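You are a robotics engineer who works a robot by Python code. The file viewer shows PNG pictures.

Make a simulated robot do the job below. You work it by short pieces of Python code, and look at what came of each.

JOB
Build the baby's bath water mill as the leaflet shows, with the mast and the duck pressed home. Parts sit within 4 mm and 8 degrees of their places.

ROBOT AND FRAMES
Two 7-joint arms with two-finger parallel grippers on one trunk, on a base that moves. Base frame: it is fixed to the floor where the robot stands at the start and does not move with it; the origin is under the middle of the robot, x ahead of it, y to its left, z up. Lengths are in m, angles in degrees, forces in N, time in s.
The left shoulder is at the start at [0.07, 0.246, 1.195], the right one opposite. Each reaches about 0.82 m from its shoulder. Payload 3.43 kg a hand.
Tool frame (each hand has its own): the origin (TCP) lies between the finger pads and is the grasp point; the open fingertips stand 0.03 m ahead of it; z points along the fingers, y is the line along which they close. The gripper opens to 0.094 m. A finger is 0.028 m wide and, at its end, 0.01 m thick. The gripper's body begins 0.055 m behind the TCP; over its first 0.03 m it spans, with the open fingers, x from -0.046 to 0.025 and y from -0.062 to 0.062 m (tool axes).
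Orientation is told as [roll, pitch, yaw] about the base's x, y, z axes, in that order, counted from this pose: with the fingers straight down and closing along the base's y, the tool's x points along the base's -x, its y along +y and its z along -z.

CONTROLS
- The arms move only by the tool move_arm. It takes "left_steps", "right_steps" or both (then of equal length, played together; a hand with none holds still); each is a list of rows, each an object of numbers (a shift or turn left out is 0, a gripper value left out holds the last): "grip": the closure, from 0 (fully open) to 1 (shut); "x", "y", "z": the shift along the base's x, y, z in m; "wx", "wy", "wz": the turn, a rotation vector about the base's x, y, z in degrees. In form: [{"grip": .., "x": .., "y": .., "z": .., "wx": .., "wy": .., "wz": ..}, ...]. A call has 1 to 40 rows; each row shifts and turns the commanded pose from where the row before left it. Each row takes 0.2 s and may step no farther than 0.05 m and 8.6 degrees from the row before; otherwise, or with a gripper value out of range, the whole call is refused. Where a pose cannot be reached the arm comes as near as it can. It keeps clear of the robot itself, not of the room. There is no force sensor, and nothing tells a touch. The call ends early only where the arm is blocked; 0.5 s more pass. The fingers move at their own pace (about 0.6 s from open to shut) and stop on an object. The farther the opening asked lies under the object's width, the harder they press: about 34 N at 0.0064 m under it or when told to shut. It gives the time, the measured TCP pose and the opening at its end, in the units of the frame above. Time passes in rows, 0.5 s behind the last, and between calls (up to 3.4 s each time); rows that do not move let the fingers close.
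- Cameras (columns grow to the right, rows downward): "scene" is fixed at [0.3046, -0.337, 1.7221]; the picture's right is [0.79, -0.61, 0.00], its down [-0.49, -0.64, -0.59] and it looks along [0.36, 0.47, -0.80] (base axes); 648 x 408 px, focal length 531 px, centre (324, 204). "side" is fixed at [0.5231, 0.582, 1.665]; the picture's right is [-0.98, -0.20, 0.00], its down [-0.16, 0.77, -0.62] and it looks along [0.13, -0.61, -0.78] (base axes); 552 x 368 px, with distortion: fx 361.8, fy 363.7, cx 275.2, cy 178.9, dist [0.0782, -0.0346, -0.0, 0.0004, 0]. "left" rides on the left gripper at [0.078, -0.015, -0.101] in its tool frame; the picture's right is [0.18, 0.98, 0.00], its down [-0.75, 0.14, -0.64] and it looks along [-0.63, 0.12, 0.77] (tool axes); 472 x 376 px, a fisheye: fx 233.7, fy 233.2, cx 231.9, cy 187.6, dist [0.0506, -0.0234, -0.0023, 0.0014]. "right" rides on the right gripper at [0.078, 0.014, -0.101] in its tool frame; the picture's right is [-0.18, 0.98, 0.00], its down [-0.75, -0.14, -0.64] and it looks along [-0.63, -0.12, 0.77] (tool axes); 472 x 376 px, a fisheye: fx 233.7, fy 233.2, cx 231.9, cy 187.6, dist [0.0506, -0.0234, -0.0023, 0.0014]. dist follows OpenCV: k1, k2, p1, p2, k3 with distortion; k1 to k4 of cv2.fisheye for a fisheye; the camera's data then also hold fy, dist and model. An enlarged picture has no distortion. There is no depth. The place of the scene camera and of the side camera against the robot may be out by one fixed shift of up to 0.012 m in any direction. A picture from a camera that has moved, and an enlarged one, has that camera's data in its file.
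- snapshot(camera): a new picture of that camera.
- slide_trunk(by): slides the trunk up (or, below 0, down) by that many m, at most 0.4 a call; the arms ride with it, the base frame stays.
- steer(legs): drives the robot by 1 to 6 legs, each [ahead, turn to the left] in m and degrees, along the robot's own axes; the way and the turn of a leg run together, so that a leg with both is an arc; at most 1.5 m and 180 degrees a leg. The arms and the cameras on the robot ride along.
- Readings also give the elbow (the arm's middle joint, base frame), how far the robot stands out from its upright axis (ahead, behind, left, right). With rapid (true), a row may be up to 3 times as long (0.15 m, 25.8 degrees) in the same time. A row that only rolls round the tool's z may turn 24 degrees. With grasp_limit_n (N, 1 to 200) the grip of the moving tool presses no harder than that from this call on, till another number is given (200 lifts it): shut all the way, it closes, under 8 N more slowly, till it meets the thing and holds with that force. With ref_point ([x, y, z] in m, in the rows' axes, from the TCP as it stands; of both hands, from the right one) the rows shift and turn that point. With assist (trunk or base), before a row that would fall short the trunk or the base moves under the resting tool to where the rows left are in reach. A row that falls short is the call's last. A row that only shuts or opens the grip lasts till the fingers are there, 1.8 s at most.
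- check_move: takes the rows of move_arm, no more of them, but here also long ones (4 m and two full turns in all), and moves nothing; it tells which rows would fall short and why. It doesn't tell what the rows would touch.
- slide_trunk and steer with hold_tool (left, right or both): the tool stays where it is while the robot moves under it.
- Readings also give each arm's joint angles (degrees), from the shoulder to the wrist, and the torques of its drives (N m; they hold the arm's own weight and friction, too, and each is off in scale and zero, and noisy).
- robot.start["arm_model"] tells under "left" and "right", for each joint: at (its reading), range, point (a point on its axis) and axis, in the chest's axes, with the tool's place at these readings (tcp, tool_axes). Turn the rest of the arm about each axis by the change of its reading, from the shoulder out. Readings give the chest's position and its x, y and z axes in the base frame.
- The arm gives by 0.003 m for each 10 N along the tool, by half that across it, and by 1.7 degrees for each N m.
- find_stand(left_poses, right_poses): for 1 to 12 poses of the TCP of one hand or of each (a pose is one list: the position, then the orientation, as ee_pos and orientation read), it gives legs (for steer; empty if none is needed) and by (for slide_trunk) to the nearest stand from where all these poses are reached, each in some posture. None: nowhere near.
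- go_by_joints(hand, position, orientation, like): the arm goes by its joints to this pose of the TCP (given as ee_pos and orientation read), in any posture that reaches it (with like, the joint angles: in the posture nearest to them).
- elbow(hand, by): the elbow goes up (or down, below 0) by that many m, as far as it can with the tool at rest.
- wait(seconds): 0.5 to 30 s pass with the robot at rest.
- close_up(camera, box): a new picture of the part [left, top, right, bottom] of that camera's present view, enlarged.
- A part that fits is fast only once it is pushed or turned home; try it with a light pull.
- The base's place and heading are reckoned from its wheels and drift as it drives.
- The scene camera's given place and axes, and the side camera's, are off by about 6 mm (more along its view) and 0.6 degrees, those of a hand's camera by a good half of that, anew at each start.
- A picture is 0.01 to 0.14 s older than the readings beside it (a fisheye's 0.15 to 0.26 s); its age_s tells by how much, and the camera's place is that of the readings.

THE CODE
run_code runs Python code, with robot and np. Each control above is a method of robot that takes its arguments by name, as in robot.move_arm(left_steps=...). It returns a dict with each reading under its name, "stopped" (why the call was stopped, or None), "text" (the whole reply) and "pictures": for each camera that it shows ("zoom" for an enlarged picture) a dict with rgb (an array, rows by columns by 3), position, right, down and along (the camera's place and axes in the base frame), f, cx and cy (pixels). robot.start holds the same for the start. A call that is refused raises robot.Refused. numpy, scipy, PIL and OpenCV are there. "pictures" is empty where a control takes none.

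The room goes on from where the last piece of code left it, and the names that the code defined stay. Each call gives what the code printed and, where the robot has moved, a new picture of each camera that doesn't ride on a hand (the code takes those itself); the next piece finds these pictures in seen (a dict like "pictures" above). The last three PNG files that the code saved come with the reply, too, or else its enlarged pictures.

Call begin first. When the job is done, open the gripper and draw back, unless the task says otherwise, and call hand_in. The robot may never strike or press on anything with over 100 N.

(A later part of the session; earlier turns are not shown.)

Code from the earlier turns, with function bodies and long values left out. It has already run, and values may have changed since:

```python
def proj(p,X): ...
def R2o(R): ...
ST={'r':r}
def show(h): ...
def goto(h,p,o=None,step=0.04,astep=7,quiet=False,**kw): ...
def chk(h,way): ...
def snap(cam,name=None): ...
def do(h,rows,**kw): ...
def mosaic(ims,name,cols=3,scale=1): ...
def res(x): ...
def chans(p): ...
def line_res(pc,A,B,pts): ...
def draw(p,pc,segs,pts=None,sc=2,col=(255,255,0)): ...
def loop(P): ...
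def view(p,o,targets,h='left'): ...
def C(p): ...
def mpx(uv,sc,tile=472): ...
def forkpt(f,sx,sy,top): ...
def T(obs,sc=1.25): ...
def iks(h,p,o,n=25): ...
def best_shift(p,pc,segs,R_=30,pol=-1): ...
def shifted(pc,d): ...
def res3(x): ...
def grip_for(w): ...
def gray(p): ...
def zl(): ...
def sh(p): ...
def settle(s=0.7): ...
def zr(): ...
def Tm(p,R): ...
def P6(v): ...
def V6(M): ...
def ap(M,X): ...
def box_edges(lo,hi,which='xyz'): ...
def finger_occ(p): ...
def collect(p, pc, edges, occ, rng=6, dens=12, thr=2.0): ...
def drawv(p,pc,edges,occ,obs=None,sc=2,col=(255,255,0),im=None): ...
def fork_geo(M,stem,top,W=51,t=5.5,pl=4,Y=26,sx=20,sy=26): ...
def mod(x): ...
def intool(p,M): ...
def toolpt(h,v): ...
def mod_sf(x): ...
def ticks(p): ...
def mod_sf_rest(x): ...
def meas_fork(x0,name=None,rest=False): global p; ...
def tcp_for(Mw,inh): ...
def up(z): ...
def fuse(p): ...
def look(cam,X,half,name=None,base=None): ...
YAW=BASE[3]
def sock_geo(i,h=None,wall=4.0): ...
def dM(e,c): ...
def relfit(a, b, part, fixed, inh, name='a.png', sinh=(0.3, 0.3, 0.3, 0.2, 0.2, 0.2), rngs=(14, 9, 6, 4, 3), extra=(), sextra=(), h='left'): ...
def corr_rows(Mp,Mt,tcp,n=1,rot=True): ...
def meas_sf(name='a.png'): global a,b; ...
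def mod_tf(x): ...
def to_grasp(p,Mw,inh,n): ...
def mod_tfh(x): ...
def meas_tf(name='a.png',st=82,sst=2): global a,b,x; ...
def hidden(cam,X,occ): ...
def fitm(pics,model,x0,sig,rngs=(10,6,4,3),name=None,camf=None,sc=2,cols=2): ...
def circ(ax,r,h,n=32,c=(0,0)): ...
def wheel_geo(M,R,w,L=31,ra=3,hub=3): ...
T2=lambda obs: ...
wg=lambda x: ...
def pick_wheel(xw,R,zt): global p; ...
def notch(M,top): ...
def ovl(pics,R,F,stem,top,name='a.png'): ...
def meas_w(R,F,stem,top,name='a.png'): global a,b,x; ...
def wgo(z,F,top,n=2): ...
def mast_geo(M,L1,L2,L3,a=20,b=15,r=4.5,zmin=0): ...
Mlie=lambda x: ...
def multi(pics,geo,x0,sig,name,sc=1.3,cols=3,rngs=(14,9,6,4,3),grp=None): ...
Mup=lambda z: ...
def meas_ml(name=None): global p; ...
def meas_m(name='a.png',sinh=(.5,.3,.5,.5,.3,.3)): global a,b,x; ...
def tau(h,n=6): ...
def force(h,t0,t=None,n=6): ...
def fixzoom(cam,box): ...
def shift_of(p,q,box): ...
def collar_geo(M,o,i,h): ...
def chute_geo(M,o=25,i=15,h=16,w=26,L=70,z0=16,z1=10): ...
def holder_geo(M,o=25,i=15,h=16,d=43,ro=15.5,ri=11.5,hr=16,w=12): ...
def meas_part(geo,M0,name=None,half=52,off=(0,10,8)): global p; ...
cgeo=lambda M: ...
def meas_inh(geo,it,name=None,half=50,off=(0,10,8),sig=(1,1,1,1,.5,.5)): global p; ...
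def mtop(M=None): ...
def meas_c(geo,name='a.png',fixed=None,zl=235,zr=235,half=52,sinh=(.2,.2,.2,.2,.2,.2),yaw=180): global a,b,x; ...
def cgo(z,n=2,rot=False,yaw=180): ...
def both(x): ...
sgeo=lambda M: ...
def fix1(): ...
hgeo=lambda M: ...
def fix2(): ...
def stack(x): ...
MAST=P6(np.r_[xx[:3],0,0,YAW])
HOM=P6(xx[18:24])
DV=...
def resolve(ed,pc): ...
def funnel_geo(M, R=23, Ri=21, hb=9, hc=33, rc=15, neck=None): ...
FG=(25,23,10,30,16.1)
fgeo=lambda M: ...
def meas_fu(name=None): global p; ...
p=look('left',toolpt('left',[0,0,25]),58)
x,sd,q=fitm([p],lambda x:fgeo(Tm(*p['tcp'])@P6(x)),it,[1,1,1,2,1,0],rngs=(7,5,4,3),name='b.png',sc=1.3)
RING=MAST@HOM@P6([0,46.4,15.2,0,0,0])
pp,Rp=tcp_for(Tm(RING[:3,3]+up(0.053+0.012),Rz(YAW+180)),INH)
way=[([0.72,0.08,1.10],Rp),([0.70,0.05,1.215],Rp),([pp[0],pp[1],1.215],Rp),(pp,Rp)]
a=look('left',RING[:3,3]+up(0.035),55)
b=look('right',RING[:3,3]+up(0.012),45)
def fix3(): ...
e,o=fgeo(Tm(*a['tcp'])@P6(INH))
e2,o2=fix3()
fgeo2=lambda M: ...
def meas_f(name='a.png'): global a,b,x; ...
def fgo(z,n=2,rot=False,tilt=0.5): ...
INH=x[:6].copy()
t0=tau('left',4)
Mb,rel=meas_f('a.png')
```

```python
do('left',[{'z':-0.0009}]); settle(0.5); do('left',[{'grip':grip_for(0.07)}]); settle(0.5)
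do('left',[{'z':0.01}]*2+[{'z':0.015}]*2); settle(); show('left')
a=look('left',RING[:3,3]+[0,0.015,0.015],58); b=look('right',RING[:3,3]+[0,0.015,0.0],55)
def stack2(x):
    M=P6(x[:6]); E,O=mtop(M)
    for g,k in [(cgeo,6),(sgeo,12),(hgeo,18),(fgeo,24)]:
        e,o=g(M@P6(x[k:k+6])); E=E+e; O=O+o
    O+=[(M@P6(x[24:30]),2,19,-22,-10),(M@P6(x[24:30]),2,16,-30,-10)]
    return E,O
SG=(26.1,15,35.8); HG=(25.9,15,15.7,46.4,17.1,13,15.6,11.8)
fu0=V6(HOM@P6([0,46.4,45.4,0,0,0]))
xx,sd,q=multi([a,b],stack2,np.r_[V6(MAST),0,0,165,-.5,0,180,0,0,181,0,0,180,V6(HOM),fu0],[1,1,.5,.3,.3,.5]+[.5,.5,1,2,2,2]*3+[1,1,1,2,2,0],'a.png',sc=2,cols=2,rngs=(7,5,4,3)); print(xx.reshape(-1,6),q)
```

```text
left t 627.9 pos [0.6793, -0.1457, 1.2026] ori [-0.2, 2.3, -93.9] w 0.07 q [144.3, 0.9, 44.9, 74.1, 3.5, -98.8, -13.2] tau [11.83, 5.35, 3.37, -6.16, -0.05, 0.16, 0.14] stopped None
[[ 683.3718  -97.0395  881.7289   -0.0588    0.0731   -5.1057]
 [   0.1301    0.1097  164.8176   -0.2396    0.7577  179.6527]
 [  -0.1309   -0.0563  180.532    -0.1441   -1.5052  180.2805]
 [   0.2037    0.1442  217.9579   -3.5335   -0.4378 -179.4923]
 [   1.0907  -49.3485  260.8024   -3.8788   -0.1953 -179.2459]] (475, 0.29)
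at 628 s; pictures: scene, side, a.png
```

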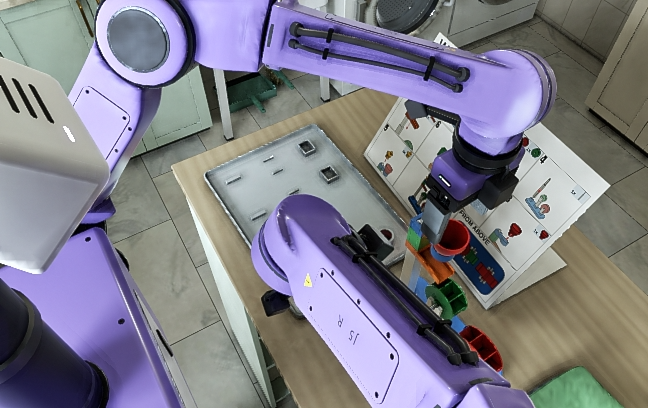

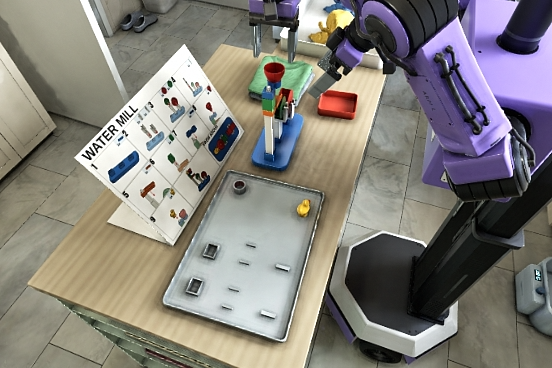

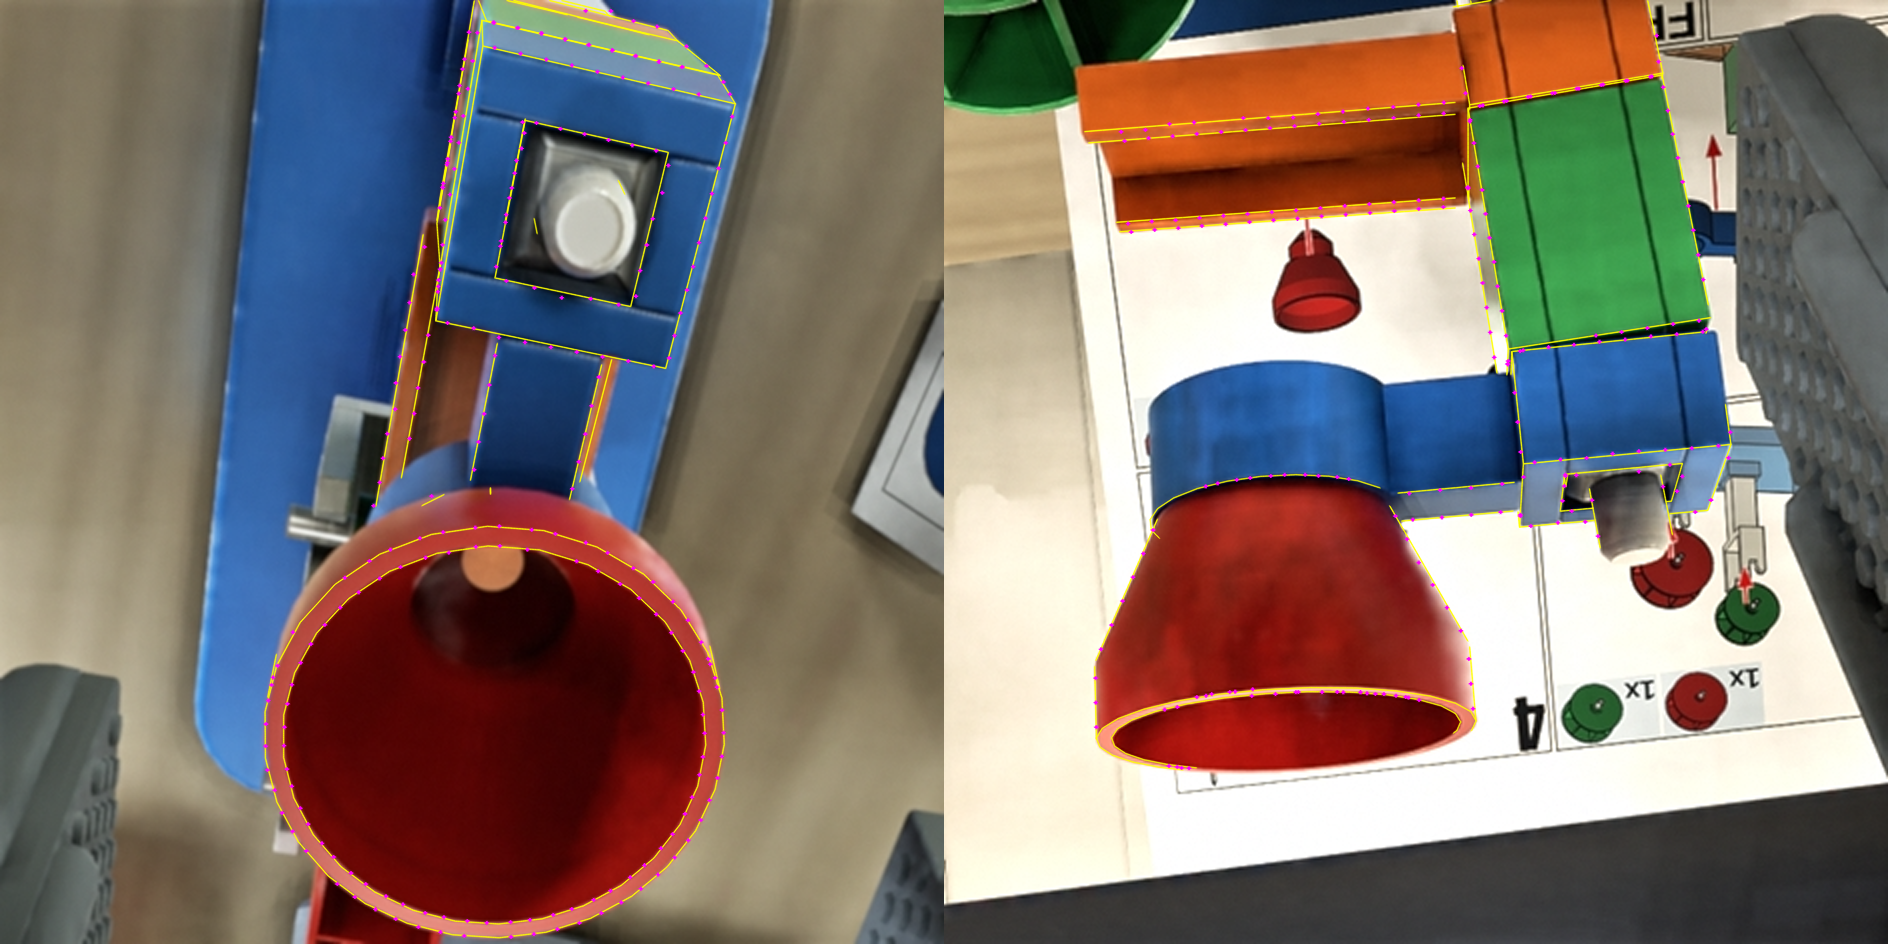

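```python
hd=T2([(DV[0][0],(318,391)),(DV[1][0],(919,388)),(DV[2][0],(1503,449))]); print('head',hd)
print('body',T2([(DV[0][0],(367,282)),(DV[1][0],(995,391)),(DV[2][0],(1558,302))]))
print('beak',T2([(DV[0][0],(277,428)),(DV[1][0],(847,353))]))
print('eyeR',T2([(DV[0][0],(251,396)),(DV[1][0],(905,322)),(DV[2][0],(1429,462))]),'eyeL',T2([(DV[0][0],(342,456)),(DV[1][0],(868,434))]))
_resolve=resolve
def resolve(ed,pc):
    out=[]; cache={}
    for e in ed:
        if isinstance(e[0],str):
            _,M,rad,k,n=e; key=id(M)
            if key not in cache:
                c=(pc['position']-M[:3,3])@M[:3,:3]*1000/rad; d=np.linalg.norm(c); u=c/d; v=np.cross(u,[.3,.9,.1]); v/=np.linalg.norm(v); w=np.cross(u,v); t=np.linspace(0,2*np.pi,n+1)
                cache[key]=ap(M,(u/d+np.sqrt(1-1/d**2)*(1+(np.pi/n)**2/3)*(np.cos(t)[:,None]*v+np.sin(t)[:,None]*w))*rad)
            out.append((cache[key][k],cache[key][k+1]))
        else: out+=_resolve([e],pc)
    return out
_hidden=hidden
def hidden(cam,X,occ):
    h=_hidden(cam,X,[o for o in occ if len(o)!=2])
    for M,rad in [o for o in occ if len(o)==2]:
        rad=np.array(rad)*0.97; o=(cam-M[:3,3])@M[:3,:3]*1000/rad; d=(X-M[:3,3])@M[:3,:3]*1000/rad-o
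        t=np.clip(-(d@o)/(d*d).sum(1),0,1); h|=np.linalg.norm(o+t[:,None]*d,axis=1)<1
    return h
def ell(M,c,rad,n=20):
    Me=M@P6(list(c)+[0,0,0]); rad=np.array(rad,float); return [('ell',Me,rad,k,n) for k in range(n)],(Me,rad)
def duck_geo(M,rb,hb,by,bz,ba,bb,bc,hy,hz,hr,ky,kz,ka,kb,kc):
    # +y local: where the beak points
    E=loop(ap(M,circ(2,rb,0,20)))+[(ap(M,(0,0,0)),ap(M,(0,0,hb)),0,s_*rb) for s_ in(-1,1)]; O=[(M,2,rb,0,hb)]
    for c,rad,n in [((0,by,bz),(ba,bb,bc),24),((0,hy,hz),(hr,hr,hr),16),((0,ky,kz),(ka,kb,kc),10)]:
        e,o=ell(M,c,rad,n); E+=e; O.append(o)
    return E,O
```

```text
head (array([0.5588, 0.0544, 0.9009]), array([0.0005, 0.0003, 0.0008]))
body (array([0.5639, 0.0621, 0.8846]), array([0.0005, 0.0005, 0.0009]))
beak (array([0.5529, 0.0461, 0.8987]), array([0.0002, 0.0002]))
eyeR (array([0.5504, 0.055 , 0.9037]), array([0.0006, 0.0003, 0.0007])) eyeL (array([0.562 , 0.0472, 0.9054]), array([0., 0.]))
at 628 s; pictures: none, as the robot has not moved
```

```python
d0=np.r_[563.9,62.1,862.5,0,0,145, 12,14, 0,22,14,18,10, 9,38.5,8.5, 19,36.5,4.5,5,2]
sg=np.r_[2,2,.7,0,0,5, 1,0, 2,2,2,2,2, 2,2,1, 2,2,1,1,.7]
xd,sd,q=multi([v[0] for v in DV],lambda x:duck_geo(P6(x[:6]),*x[6:21]),d0,sg,'a.png',rngs=(18,12,8,5,4,3)); print(xd,sd,q)
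```

```text
[563.8275  61.6638 862.5763   0.       0.     145.7166  11.9778  14.      -0.1065  22.3396  13.9514  18.0198  10.878    8.9316  38.1658   8.9971  19.922
  33.6721   5.2606   4.4052   1.9204] [0.2991 0.4169 0.4899 0.     0.     0.2948 0.0699 0.     0.1345 0.1541 0.065  0.0871 0.1219 0.1442 0.191  0.0373 0.2536 0.4175 0.1502 0.2513 0.6638] (267, 0.25)
at 628 s; pictures: a.png
```

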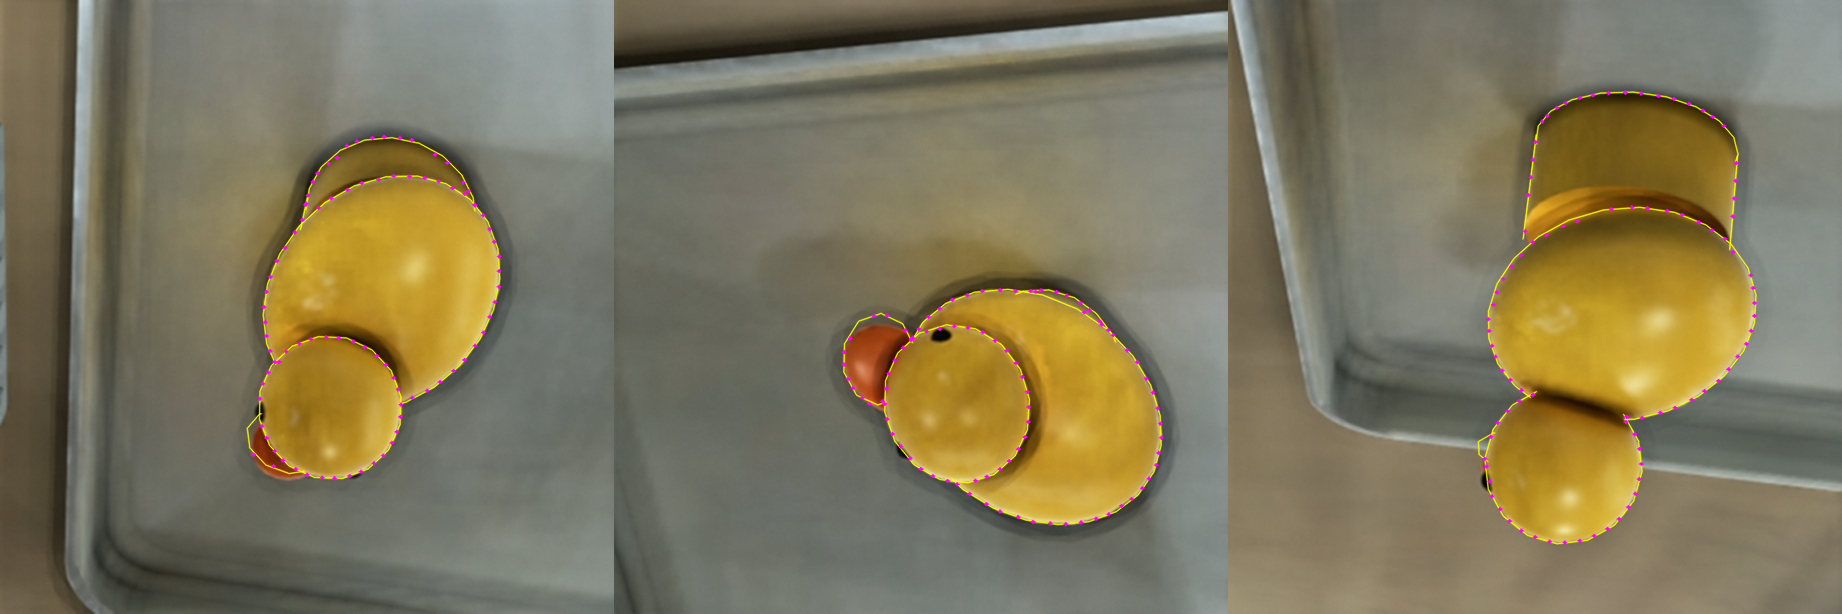

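```python
MAST=P6(np.r_[xx[:3],0,0,YAW]); HOM=P6(xx[18:24]); FUM=P6(xx[24:30])
DG=(12,13.5,0,22.3,14,18,11,9,38.2,9,18.5,36.3,5,6,2.2); dgeo=lambda M:duck_geo(M,*DG)
MD=P6(xd[:6]); GD=np.r_[0,0,22.3+18,179.8,0.2,-89.8]
pg,Rg=tcp_for(MD,GD); print(pg,R2o(Rg))
way=[([0.68,-0.14,1.215],[0,0,-95]),([0.66,0.08,1.20],[0,0,-100]),(pg+[0.02,0.03,0.12],Rg),(pg+up(0.04),Rg),(pg,Rg)]
t=chk('left',way); print(t); assert t.startswith('every')
goto('right',[0.535,-0.20,1.15],[0,-33,-5])
for w_ in way[:3]: goto('left',*w_); assert not ST['bad']
do('left',[{'grip':grip_for(0.048)}]); goto('left',*way[3],step=0.02); settle()
def meas_du(name=None):
    global p
    p=look('left',ap(MD,(0,3,25)),48)
    x,sd,q=fitm([p],lambda x:dgeo(P6(x)),V6(MD),[2,2,1,.1,.1,1],rngs=(14,9,6,4,3),name=name,sc=1.4); it=intool(p,P6(x)); print(x,q,'in tool',it); return P6(x),it
M_,it=meas_du()
do('left',to_grasp(p,M_,GD,4)); settle(); M_,it=meas_du('a.png'); show('left')
```

```text
[0.5638 0.0619 0.9029] [   0.1993   -0.2007 -124.0834]
every row is in reach
right t 628.9 pos [0.5362, -0.1997, 1.1491] ori [0.1, -32.8, -5.4] w 0.0935 q [144.3, 32.4, 70.4, 135.2, 73.3, 84.1, -107.2] tau [8.32, 0.41, 5.46, -5.57, -0.37, 0.03, -0.08] stopped None
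left t 629.7 pos [0.6804, -0.1403, 1.2144] ori [0.2, 0.1, -95.0] w 0.07 q [145.2, 3.1, 45.6, 74.7, 3.6, -98.6, -14.9] tau [12.69, 5.5, 3.46, -5.73, -0.05, 0.25, 0.14] stopped None
left t 631.5 pos [0.6598, 0.0772, 1.201] ori [-0.3, 0.0, -100.0] w 0.07 q [159.9, 37.6, 33.5, 102.9, -11.8, -99.0, -28.0] tau [9.2, -3.77, 5.38, -5.47, 0.08, 0.14, 0.14] stopped None
left t 633.8 pos [0.583, 0.0946, 1.024] ori [0.2, 0.0, -124.1] w 0.07 q [151.8, 55.9, 26.6, 131.7, -48.6, -78.1, -41.2] tau [7.74, -4.38, 5.72, -2.82, -0.08, 0.2, 0.08] stopped None
left t 636.3 pos [0.5656, 0.0595, 0.9421] ori [0.1, -0.4, -124.1] w 0.0477 q [135.2, 46.3, 29.2, 132.3, -64.7, -61.9, -33.5] tau [9.04, -2.17, 5.52, -1.29, -0.09, 0.25, 0.06] stopped None
[564.5267  62.1442 862.175    0.0025  -0.0148 145.5782] (90, 0.28) in tool [  1.8858  -2.5999  80.3557 179.5989   0.1367 -89.6615]
[563.5199  61.5417 862.4674   0.02    -0.0173 145.6347] (91, 0.43) in tool [ -1.3386   1.1115  41.129  179.9407   0.3425 -89.7457]
left t 639.1 pos [0.5634, 0.0638, 0.9038] ori [0.3, -0.1, -124.1] w 0.0477 q [128.5, 44.7, 27.9, 130.7, -73.8, -56.7, -31.1] tau [9.45, -1.76, 4.95, -0.78, 0.0, 0.27, 0.13] stopped None
at 639 s; pictures: scene, side, a.png
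```

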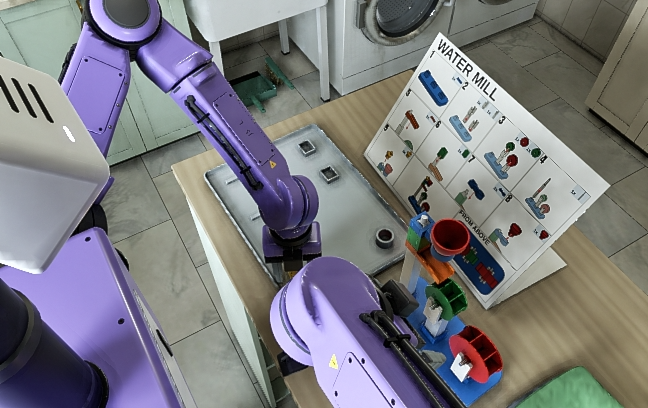

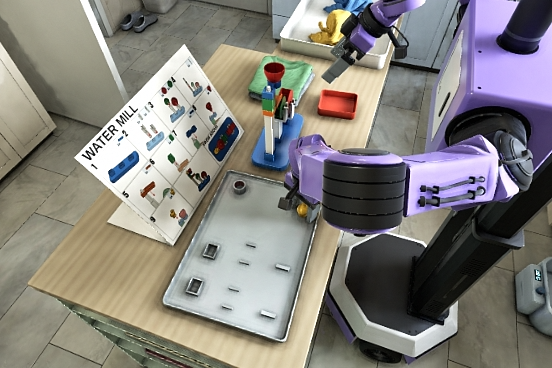

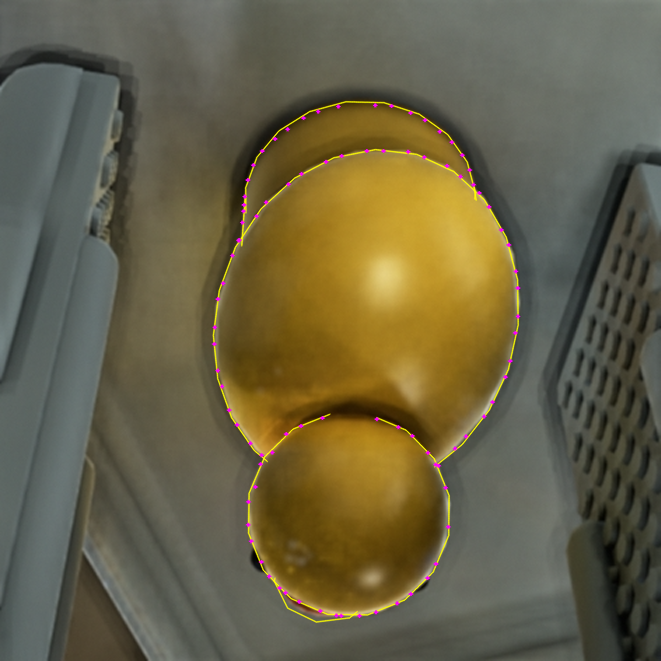

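```python
GD[2]=38.0
do('left',to_grasp(p,M_,GD,1)); settle(); M_,it=meas_du()
if abs(it[1]-0.1)>0.8: do('left',to_grasp(p,M_,GD,1)); settle(); M_,it=meas_du()
do('left',[{'grip':1.0}],grasp_limit_n=34); settle(); show('left')
do('left',[{'z':0.005}]*3+[{'z':0.02}]*2); settle(); show('left')
p=look('left',toolpt('left',[0,0,15]),48)
x,sd,q=fitm([p],lambda x:dgeo(Tm(*p['tcp'])@P6(x)),it,[1.5,1,1.5,4,2,2],rngs=(14,9,6,4,3),name='a.png',sc=1.6); print(x,sd,q); INH=x.copy()
```

```text
[564.3752  61.5401 862.4735   0.0171  -0.0182 145.6299] (91, 0.46) in tool [ -0.1551   0.0794  36.3782 179.8889   0.3298 -89.7353]
left t 641.9 pos [0.5655, 0.0622, 0.8992] ori [0.3, -0.1, -124.1] w 0.0257 q [127.6, 44.1, 28.1, 130.3, -74.4, -56.0, -30.8] tau [9.37, -2.24, 5.13, -1.33, -0.02, 0.25, 0.07] stopped None
left t 644.1 pos [0.5639, 0.0624, 0.9552] ori [0.3, -0.1, -124.1] w 0.0257 q [137.9, 47.5, 28.9, 133.5, -62.9, -63.6, -33.9] tau [8.73, -2.75, 5.21, -1.55, 0.02, 0.21, 0.08] stopped None
[ -0.1782   0.3172  37.3991 179.1238   0.3575 -89.7735] [0.2038 0.1108 0.3897 0.272  0.2453 0.5299] (57, 0.41)
at 644 s; pictures: scene, side, a.png
```

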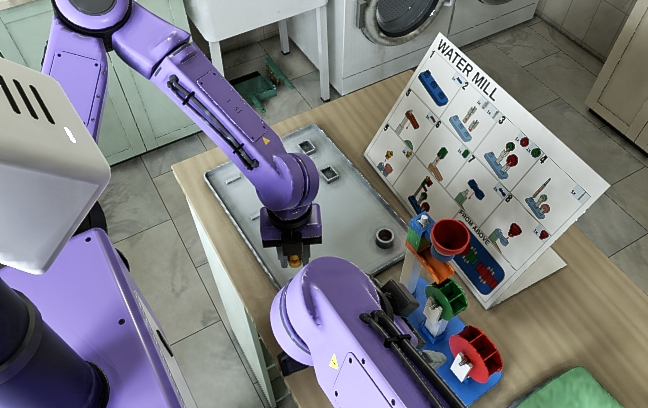

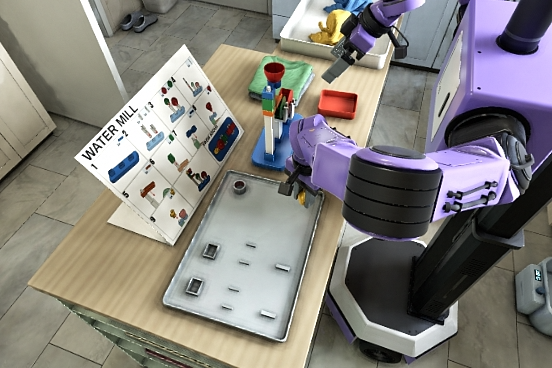

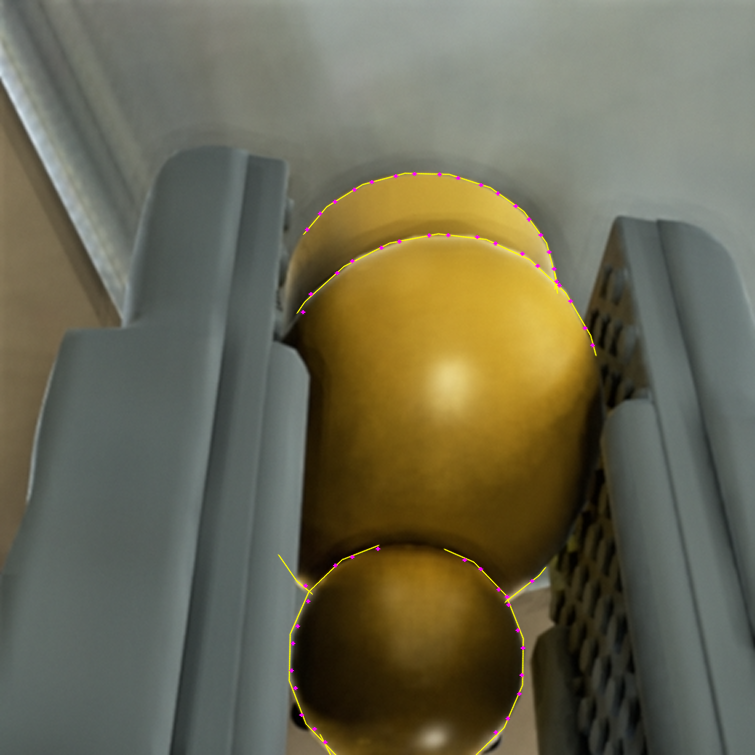

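```python
pp,Rp=tcp_for(MAST@P6([0,0,255,0,0,180]),INH); print(pp,R2o(Rp))
goto('left',[0.61,0.10,1.06],[0,0,-110]); goto('left',[0.68,0.06,1.20],Rp); assert not ST['bad']
goto('right',[0.56,-0.095,1.145],[0,-37,-5]); goto('right',[0.567,-0.088,1.135],[0,-37,-5])
goto('left',pp+up(0.02),Rp,step=0.03); goto('left',pp,Rp,step=0.01)
def pin_geo(M):
    E=[(ap(M,(0,0,235)),ap(M,(0,0,242)),0,s_*4.75) for s_ in(-1,1)]
    return E,[(M,2,4.75,232,244)]
def fix4():
    e,o=pin_geo(MAST); e2,o2=hgeo(MAST@HOM); e3,o3=sgeo(MAST@P6([0,0,180.8,0,-1,180])); F_=MAST@FUM
    return e+e2[:20],o+o2+o3+[(F_,2,25,-10,0),(F_,2,20,-21,-10),(F_,2,16,-30,-10)]
Mb,rel=meas_c(dgeo,'a.png',fix4,zl=255,zr=245,half=50,sinh=(.3,.2,.4,1,.4,.5))
```

```text
[ 0.6829 -0.0962  1.1741] [  0.354   -0.8776 -94.9186]
left t 645.5 pos [0.6076, 0.0993, 1.0609] ori [-0.1, -0.2, -110.3] w 0.0257 q [155.6, 51.7, 26.5, 125.2, -38.8, -81.1, -33.4] tau [9.12, -4.79, 5.7, -3.21, -0.09, 0.28, 0.14] stopped None
left t 647.1 pos [0.682, 0.058, 1.1965] ori [0.6, -0.7, -94.9] w 0.0257 q [155.2, 34.4, 35.6, 98.5, -12.6, -96.3, -24.3] tau [10.5, -2.5, 5.39, -4.72, -0.11, 0.35, 0.08] stopped None
right t 648.4 pos [0.5593, -0.0963, 1.1474] ori [0.3, -37.1, -4.9] w 0.0935 q [140.5, 9.4, 74.6, 119.4, 70.7, 83.8, -98.5] tau [8.89, 3.8, 6.08, -5.87, -0.44, 0.07, -0.07] stopped None
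right t 649.2 pos [0.5682, -0.0872, 1.1355] ori [0.0, -36.9, -5.2] w 0.0935 q [139.1, 6.7, 73.4, 117.1, 69.8, 83.3, -97.3] tau [9.18, 4.37, 5.99, -5.58, -0.59, 0.06, 0.01] stopped None
left t 650.9 pos [0.6829, -0.0955, 1.1955] ori [0.3, -0.9, -94.9] w 0.0257 q [145.9, 12.3, 45.1, 84.6, -3.8, -93.2, -17.1] tau [11.34, 3.47, 4.76, -5.72, -0.09, 0.31, 0.05] stopped None
left t 652.0 pos [0.6833, -0.0965, 1.1749] ori [0.6, -0.6, -94.8] w 0.0257 q [144.8, 12.0, 44.4, 86.5, -6.4, -89.4, -17.8] tau [11.71, 3.76, 4.04, -5.92, -0.08, 0.33, 0.07] stopped None
rel [ -0.3639  -0.481  256.1589  -0.1379   0.2789  -0.0234] (167, 0.45) inh [  0.0365   0.261   37.1029 179.2017   0.3488 -89.6638] err [0.5001 0.2215 0.8759] [ 0.2746 -0.2338 -0.3691]
at 653 s; pictures: scene, side, a.png
```

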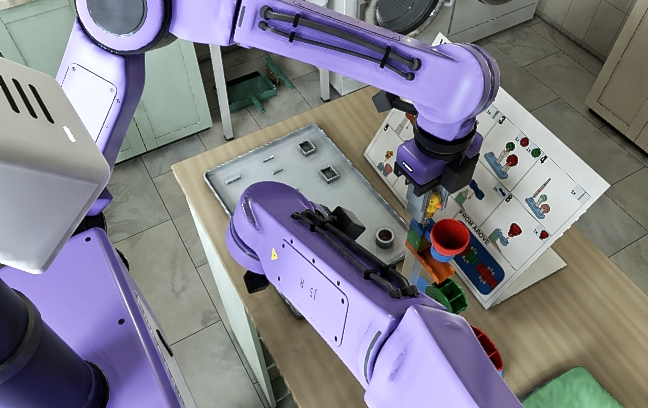

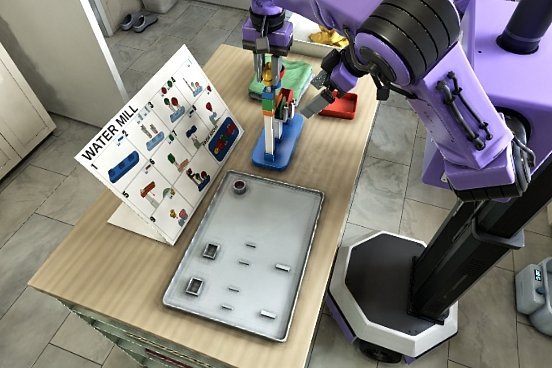

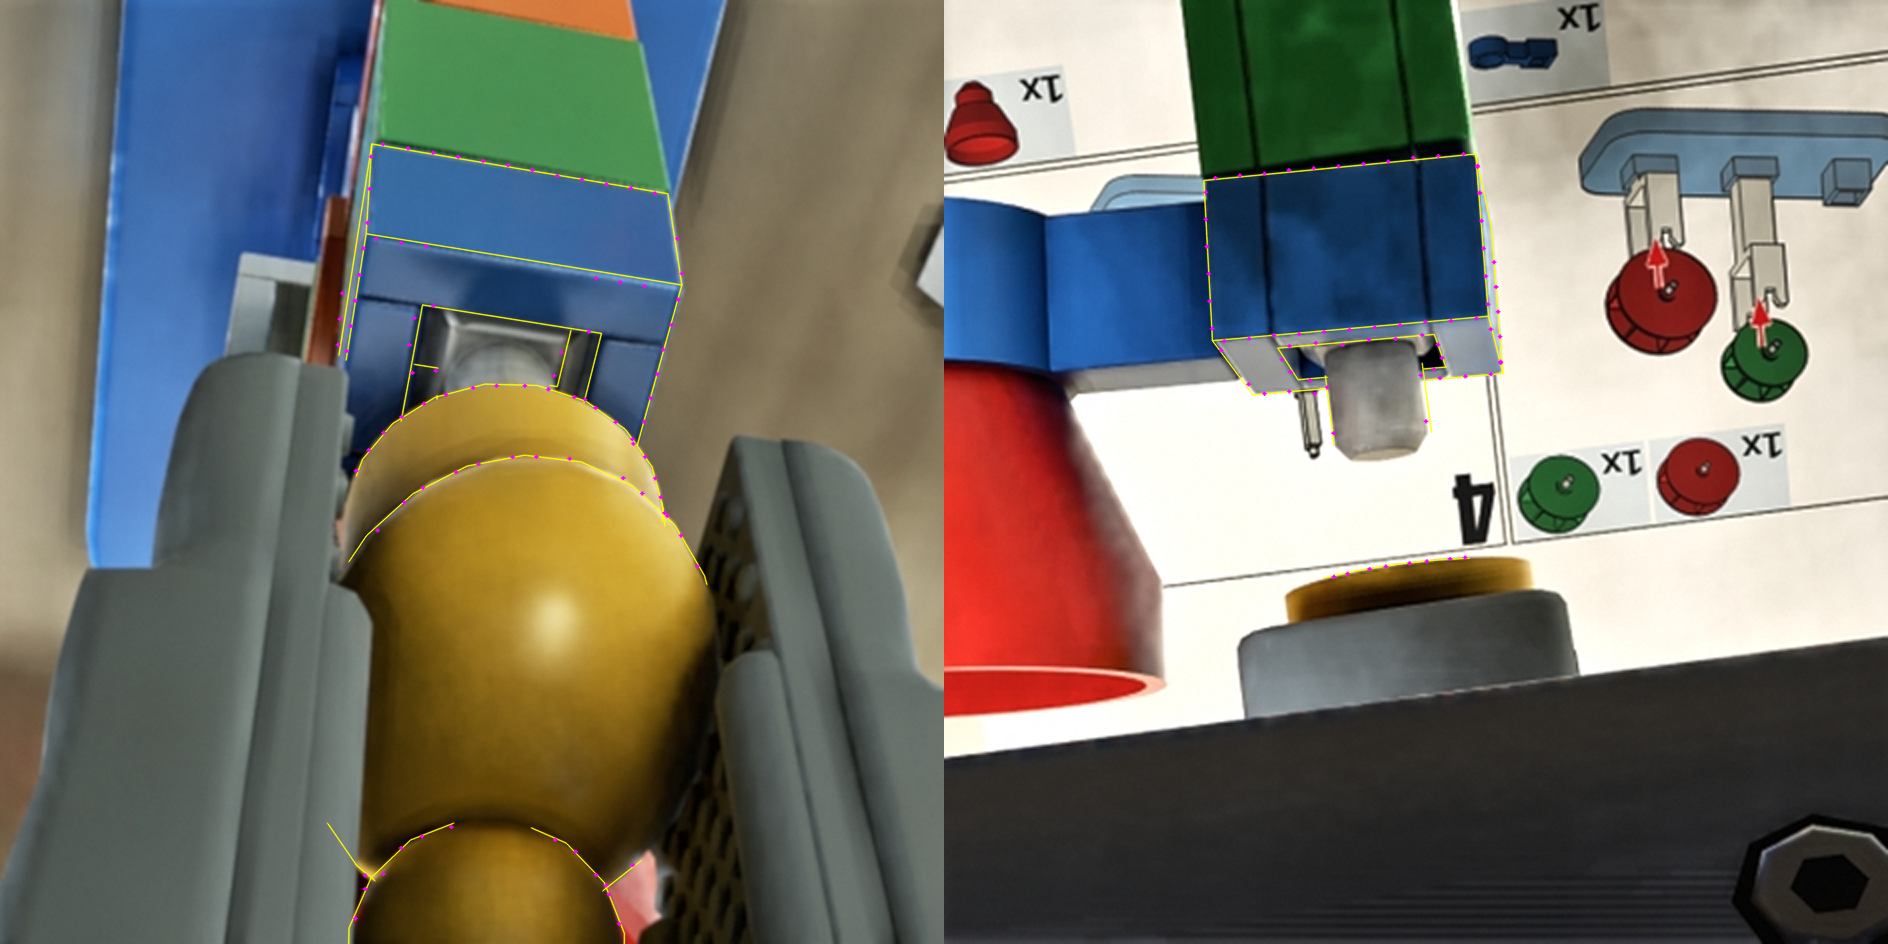

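```python
INH=x[:6].copy()
def md(name=None): return meas_c(dgeo,name,fix4,zl=250,zr=240,half=50,sinh=(.3,.2,.4,1,.4,.5))
for i in range(4):
    cgo(247.3,3); Mb,rel=md('b.png')
    if np.abs(rel[:2]).max()<0.55: break
t0=tau('left')
do('left',[{'z':-(rel[2]-241.5)/3000}]*3); Mb,rel=md('a.png'); print(force('left',t0,n=4))
```

```text
rel [ -0.3928  -0.9127 246.8072  -0.1989   0.2079  -0.0413] (163, 0.43) inh [  0.1497   0.2255  36.9893 179.1106   0.3902 -89.6475] err [0.4831 0.3026 0.0213] [ 0.2336 -0.3457 -0.428 ]
rel [  0.1069  -0.0927 247.7591  -0.2258   0.1486  -0.0028] (170, 0.44) inh [  0.1509   0.2094  36.9427 179.1534   0.5177 -89.7044] err [1.2096 0.015  0.4873] [ 0.2523 -0.2864 -0.399 ]
rel [  0.2332   0.6767 241.9403  -0.2777   0.2107  -0.1044] (174, 0.45) inh [  0.1667   0.2233  36.9494 179.1067   0.4221 -89.62  ] err [ 1.2917  1.101  -0.0261] [ 0.3011 -0.23   -0.4636]
[-0.2  0.   0. ]
at 662 s; pictures: scene, side, b.png, a.png
```

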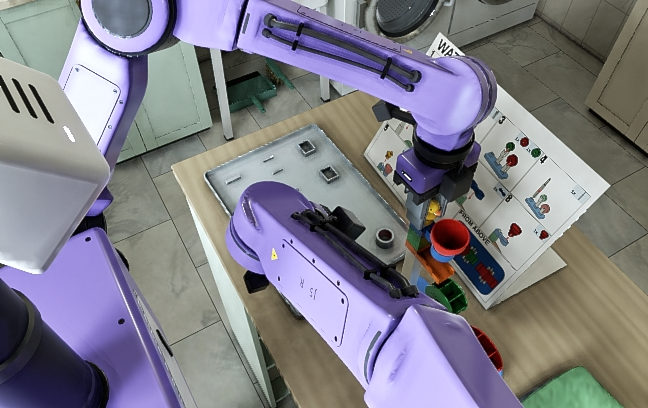

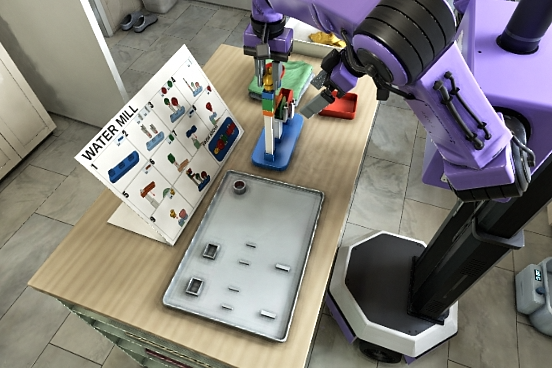

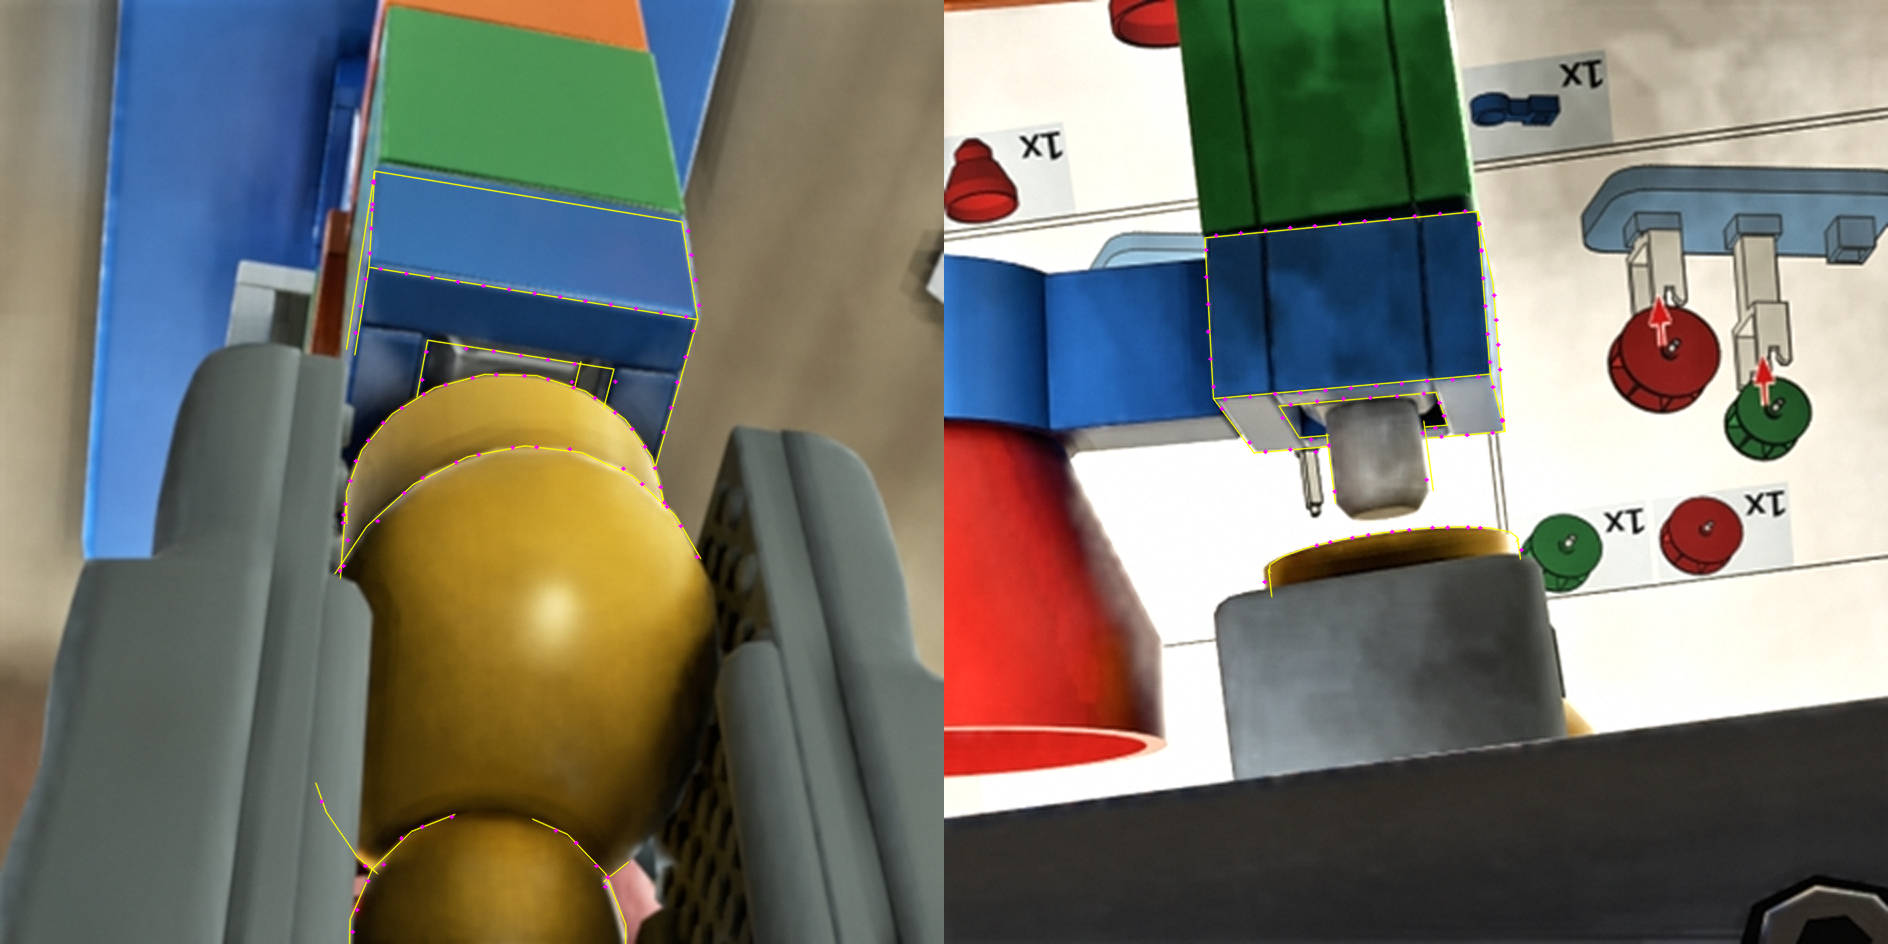

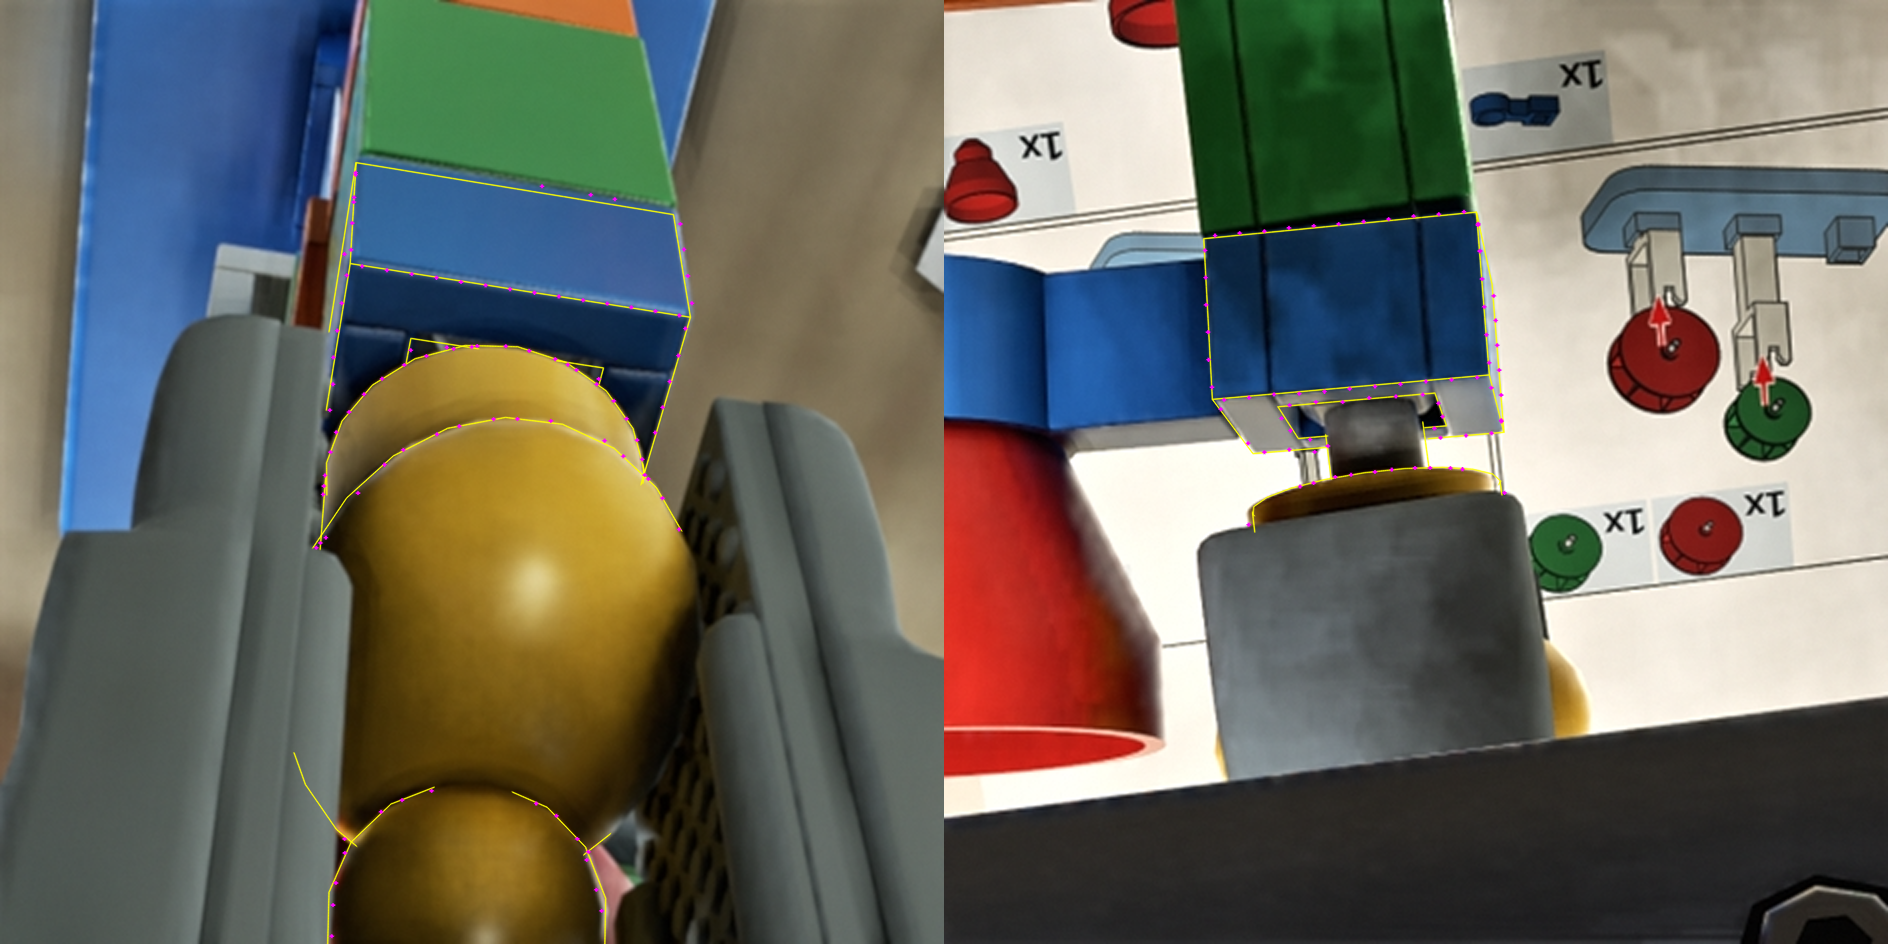

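```python
u,v=proj(snap('right'),ap(MAST,(0,-12,228)))[0]; boxR=[int(u-48),int(v-48),int(u+48),int(v+48)]
rs=[fixzoom('right',boxR)]; tot=0
cgo(237,3); Mb,rel=md(); print(force('left',t0,n=4))
for d in [2,2,2,2,2,2,2,2,2,2]:
    do('left',[{'z':-d/2000}]*2); tot+=d; settle(); F=force('left',t0,n=4)
    p=look('left',toolpt('left',[0,0,15]),48); xi,sd,q=fitm([p],lambda x:dgeo(Tm(*p['tcp'])@P6(x)),INH,[1.5,1,1.5,4,2,2],rngs=(9,6,4,3))
    rs.append(fixzoom('right',boxR)); print(tot,ST['r']['left_ee_pos'],ST['r']['left_width'],F,xi)
    if F[2]>20 or abs(xi[3]-INH[3])>3 or ST['bad']: break
mosaic([rs[0],rs[len(rs)//2],rs[-1]],'a.png',scale=1.33)
```

```text
rel [ -0.3492   0.1403 236.9274  -0.2331   0.3187  -0.0298] (152, 0.45) inh [  0.127    0.2186  37.0333 179.1538   0.3364 -89.6418] err [ 0.4287  0.9006 -0.0004] [ 0.2383 -0.1945 -0.4553]
[0.  0.1 0.1]
2 [0.6836, -0.0963, 1.1525] 0.0257 [-0.1 -0.  -0.2] [  0.2655   0.2038  36.61   179.3359   0.2655 -89.5576]
4 [0.6829, -0.0968, 1.1502] 0.0257 [-0.1  0.3  0.6] [  0.159    0.1913  36.8186 179.3178   0.3075 -89.5107]
6 [0.6826, -0.0967, 1.1506] 0.0257 [-0.2  0.8  4.3] [  0.3695   0.1459  36.7555 178.8597   0.3722 -89.6266]
8 [0.6824, -0.0966, 1.1506] 0.0257 [0.6 0.7 7.5] [  0.3916   0.1812  36.7615 178.7842   0.3373 -89.6626]
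10 [0.6824, -0.0964, 1.1506] 0.0257 [ 0.3  0.2 10.8] [  0.4494   0.1856  36.6369 178.7654   0.3731 -89.7177]
12 [0.682, -0.0963, 1.1517] 0.0257 [ 2.   1.3 15.6] [  0.5156   0.0706  36.516  178.6914   0.6752 -89.5347]
14 [0.682, -0.0963, 1.1517] 0.0257 [ 2.3  1.5 17.8] [  0.5045   0.0553  36.5248 178.6926   0.7602 -89.6363]
16 [0.6819, -0.0964, 1.1516] 0.0257 [ 2.6  2.1 21.1] [  0.5415  -0.0027  36.4241 178.6108   1.0082 -89.304 ]
at 693 s; pictures: scene, side, a.png
```

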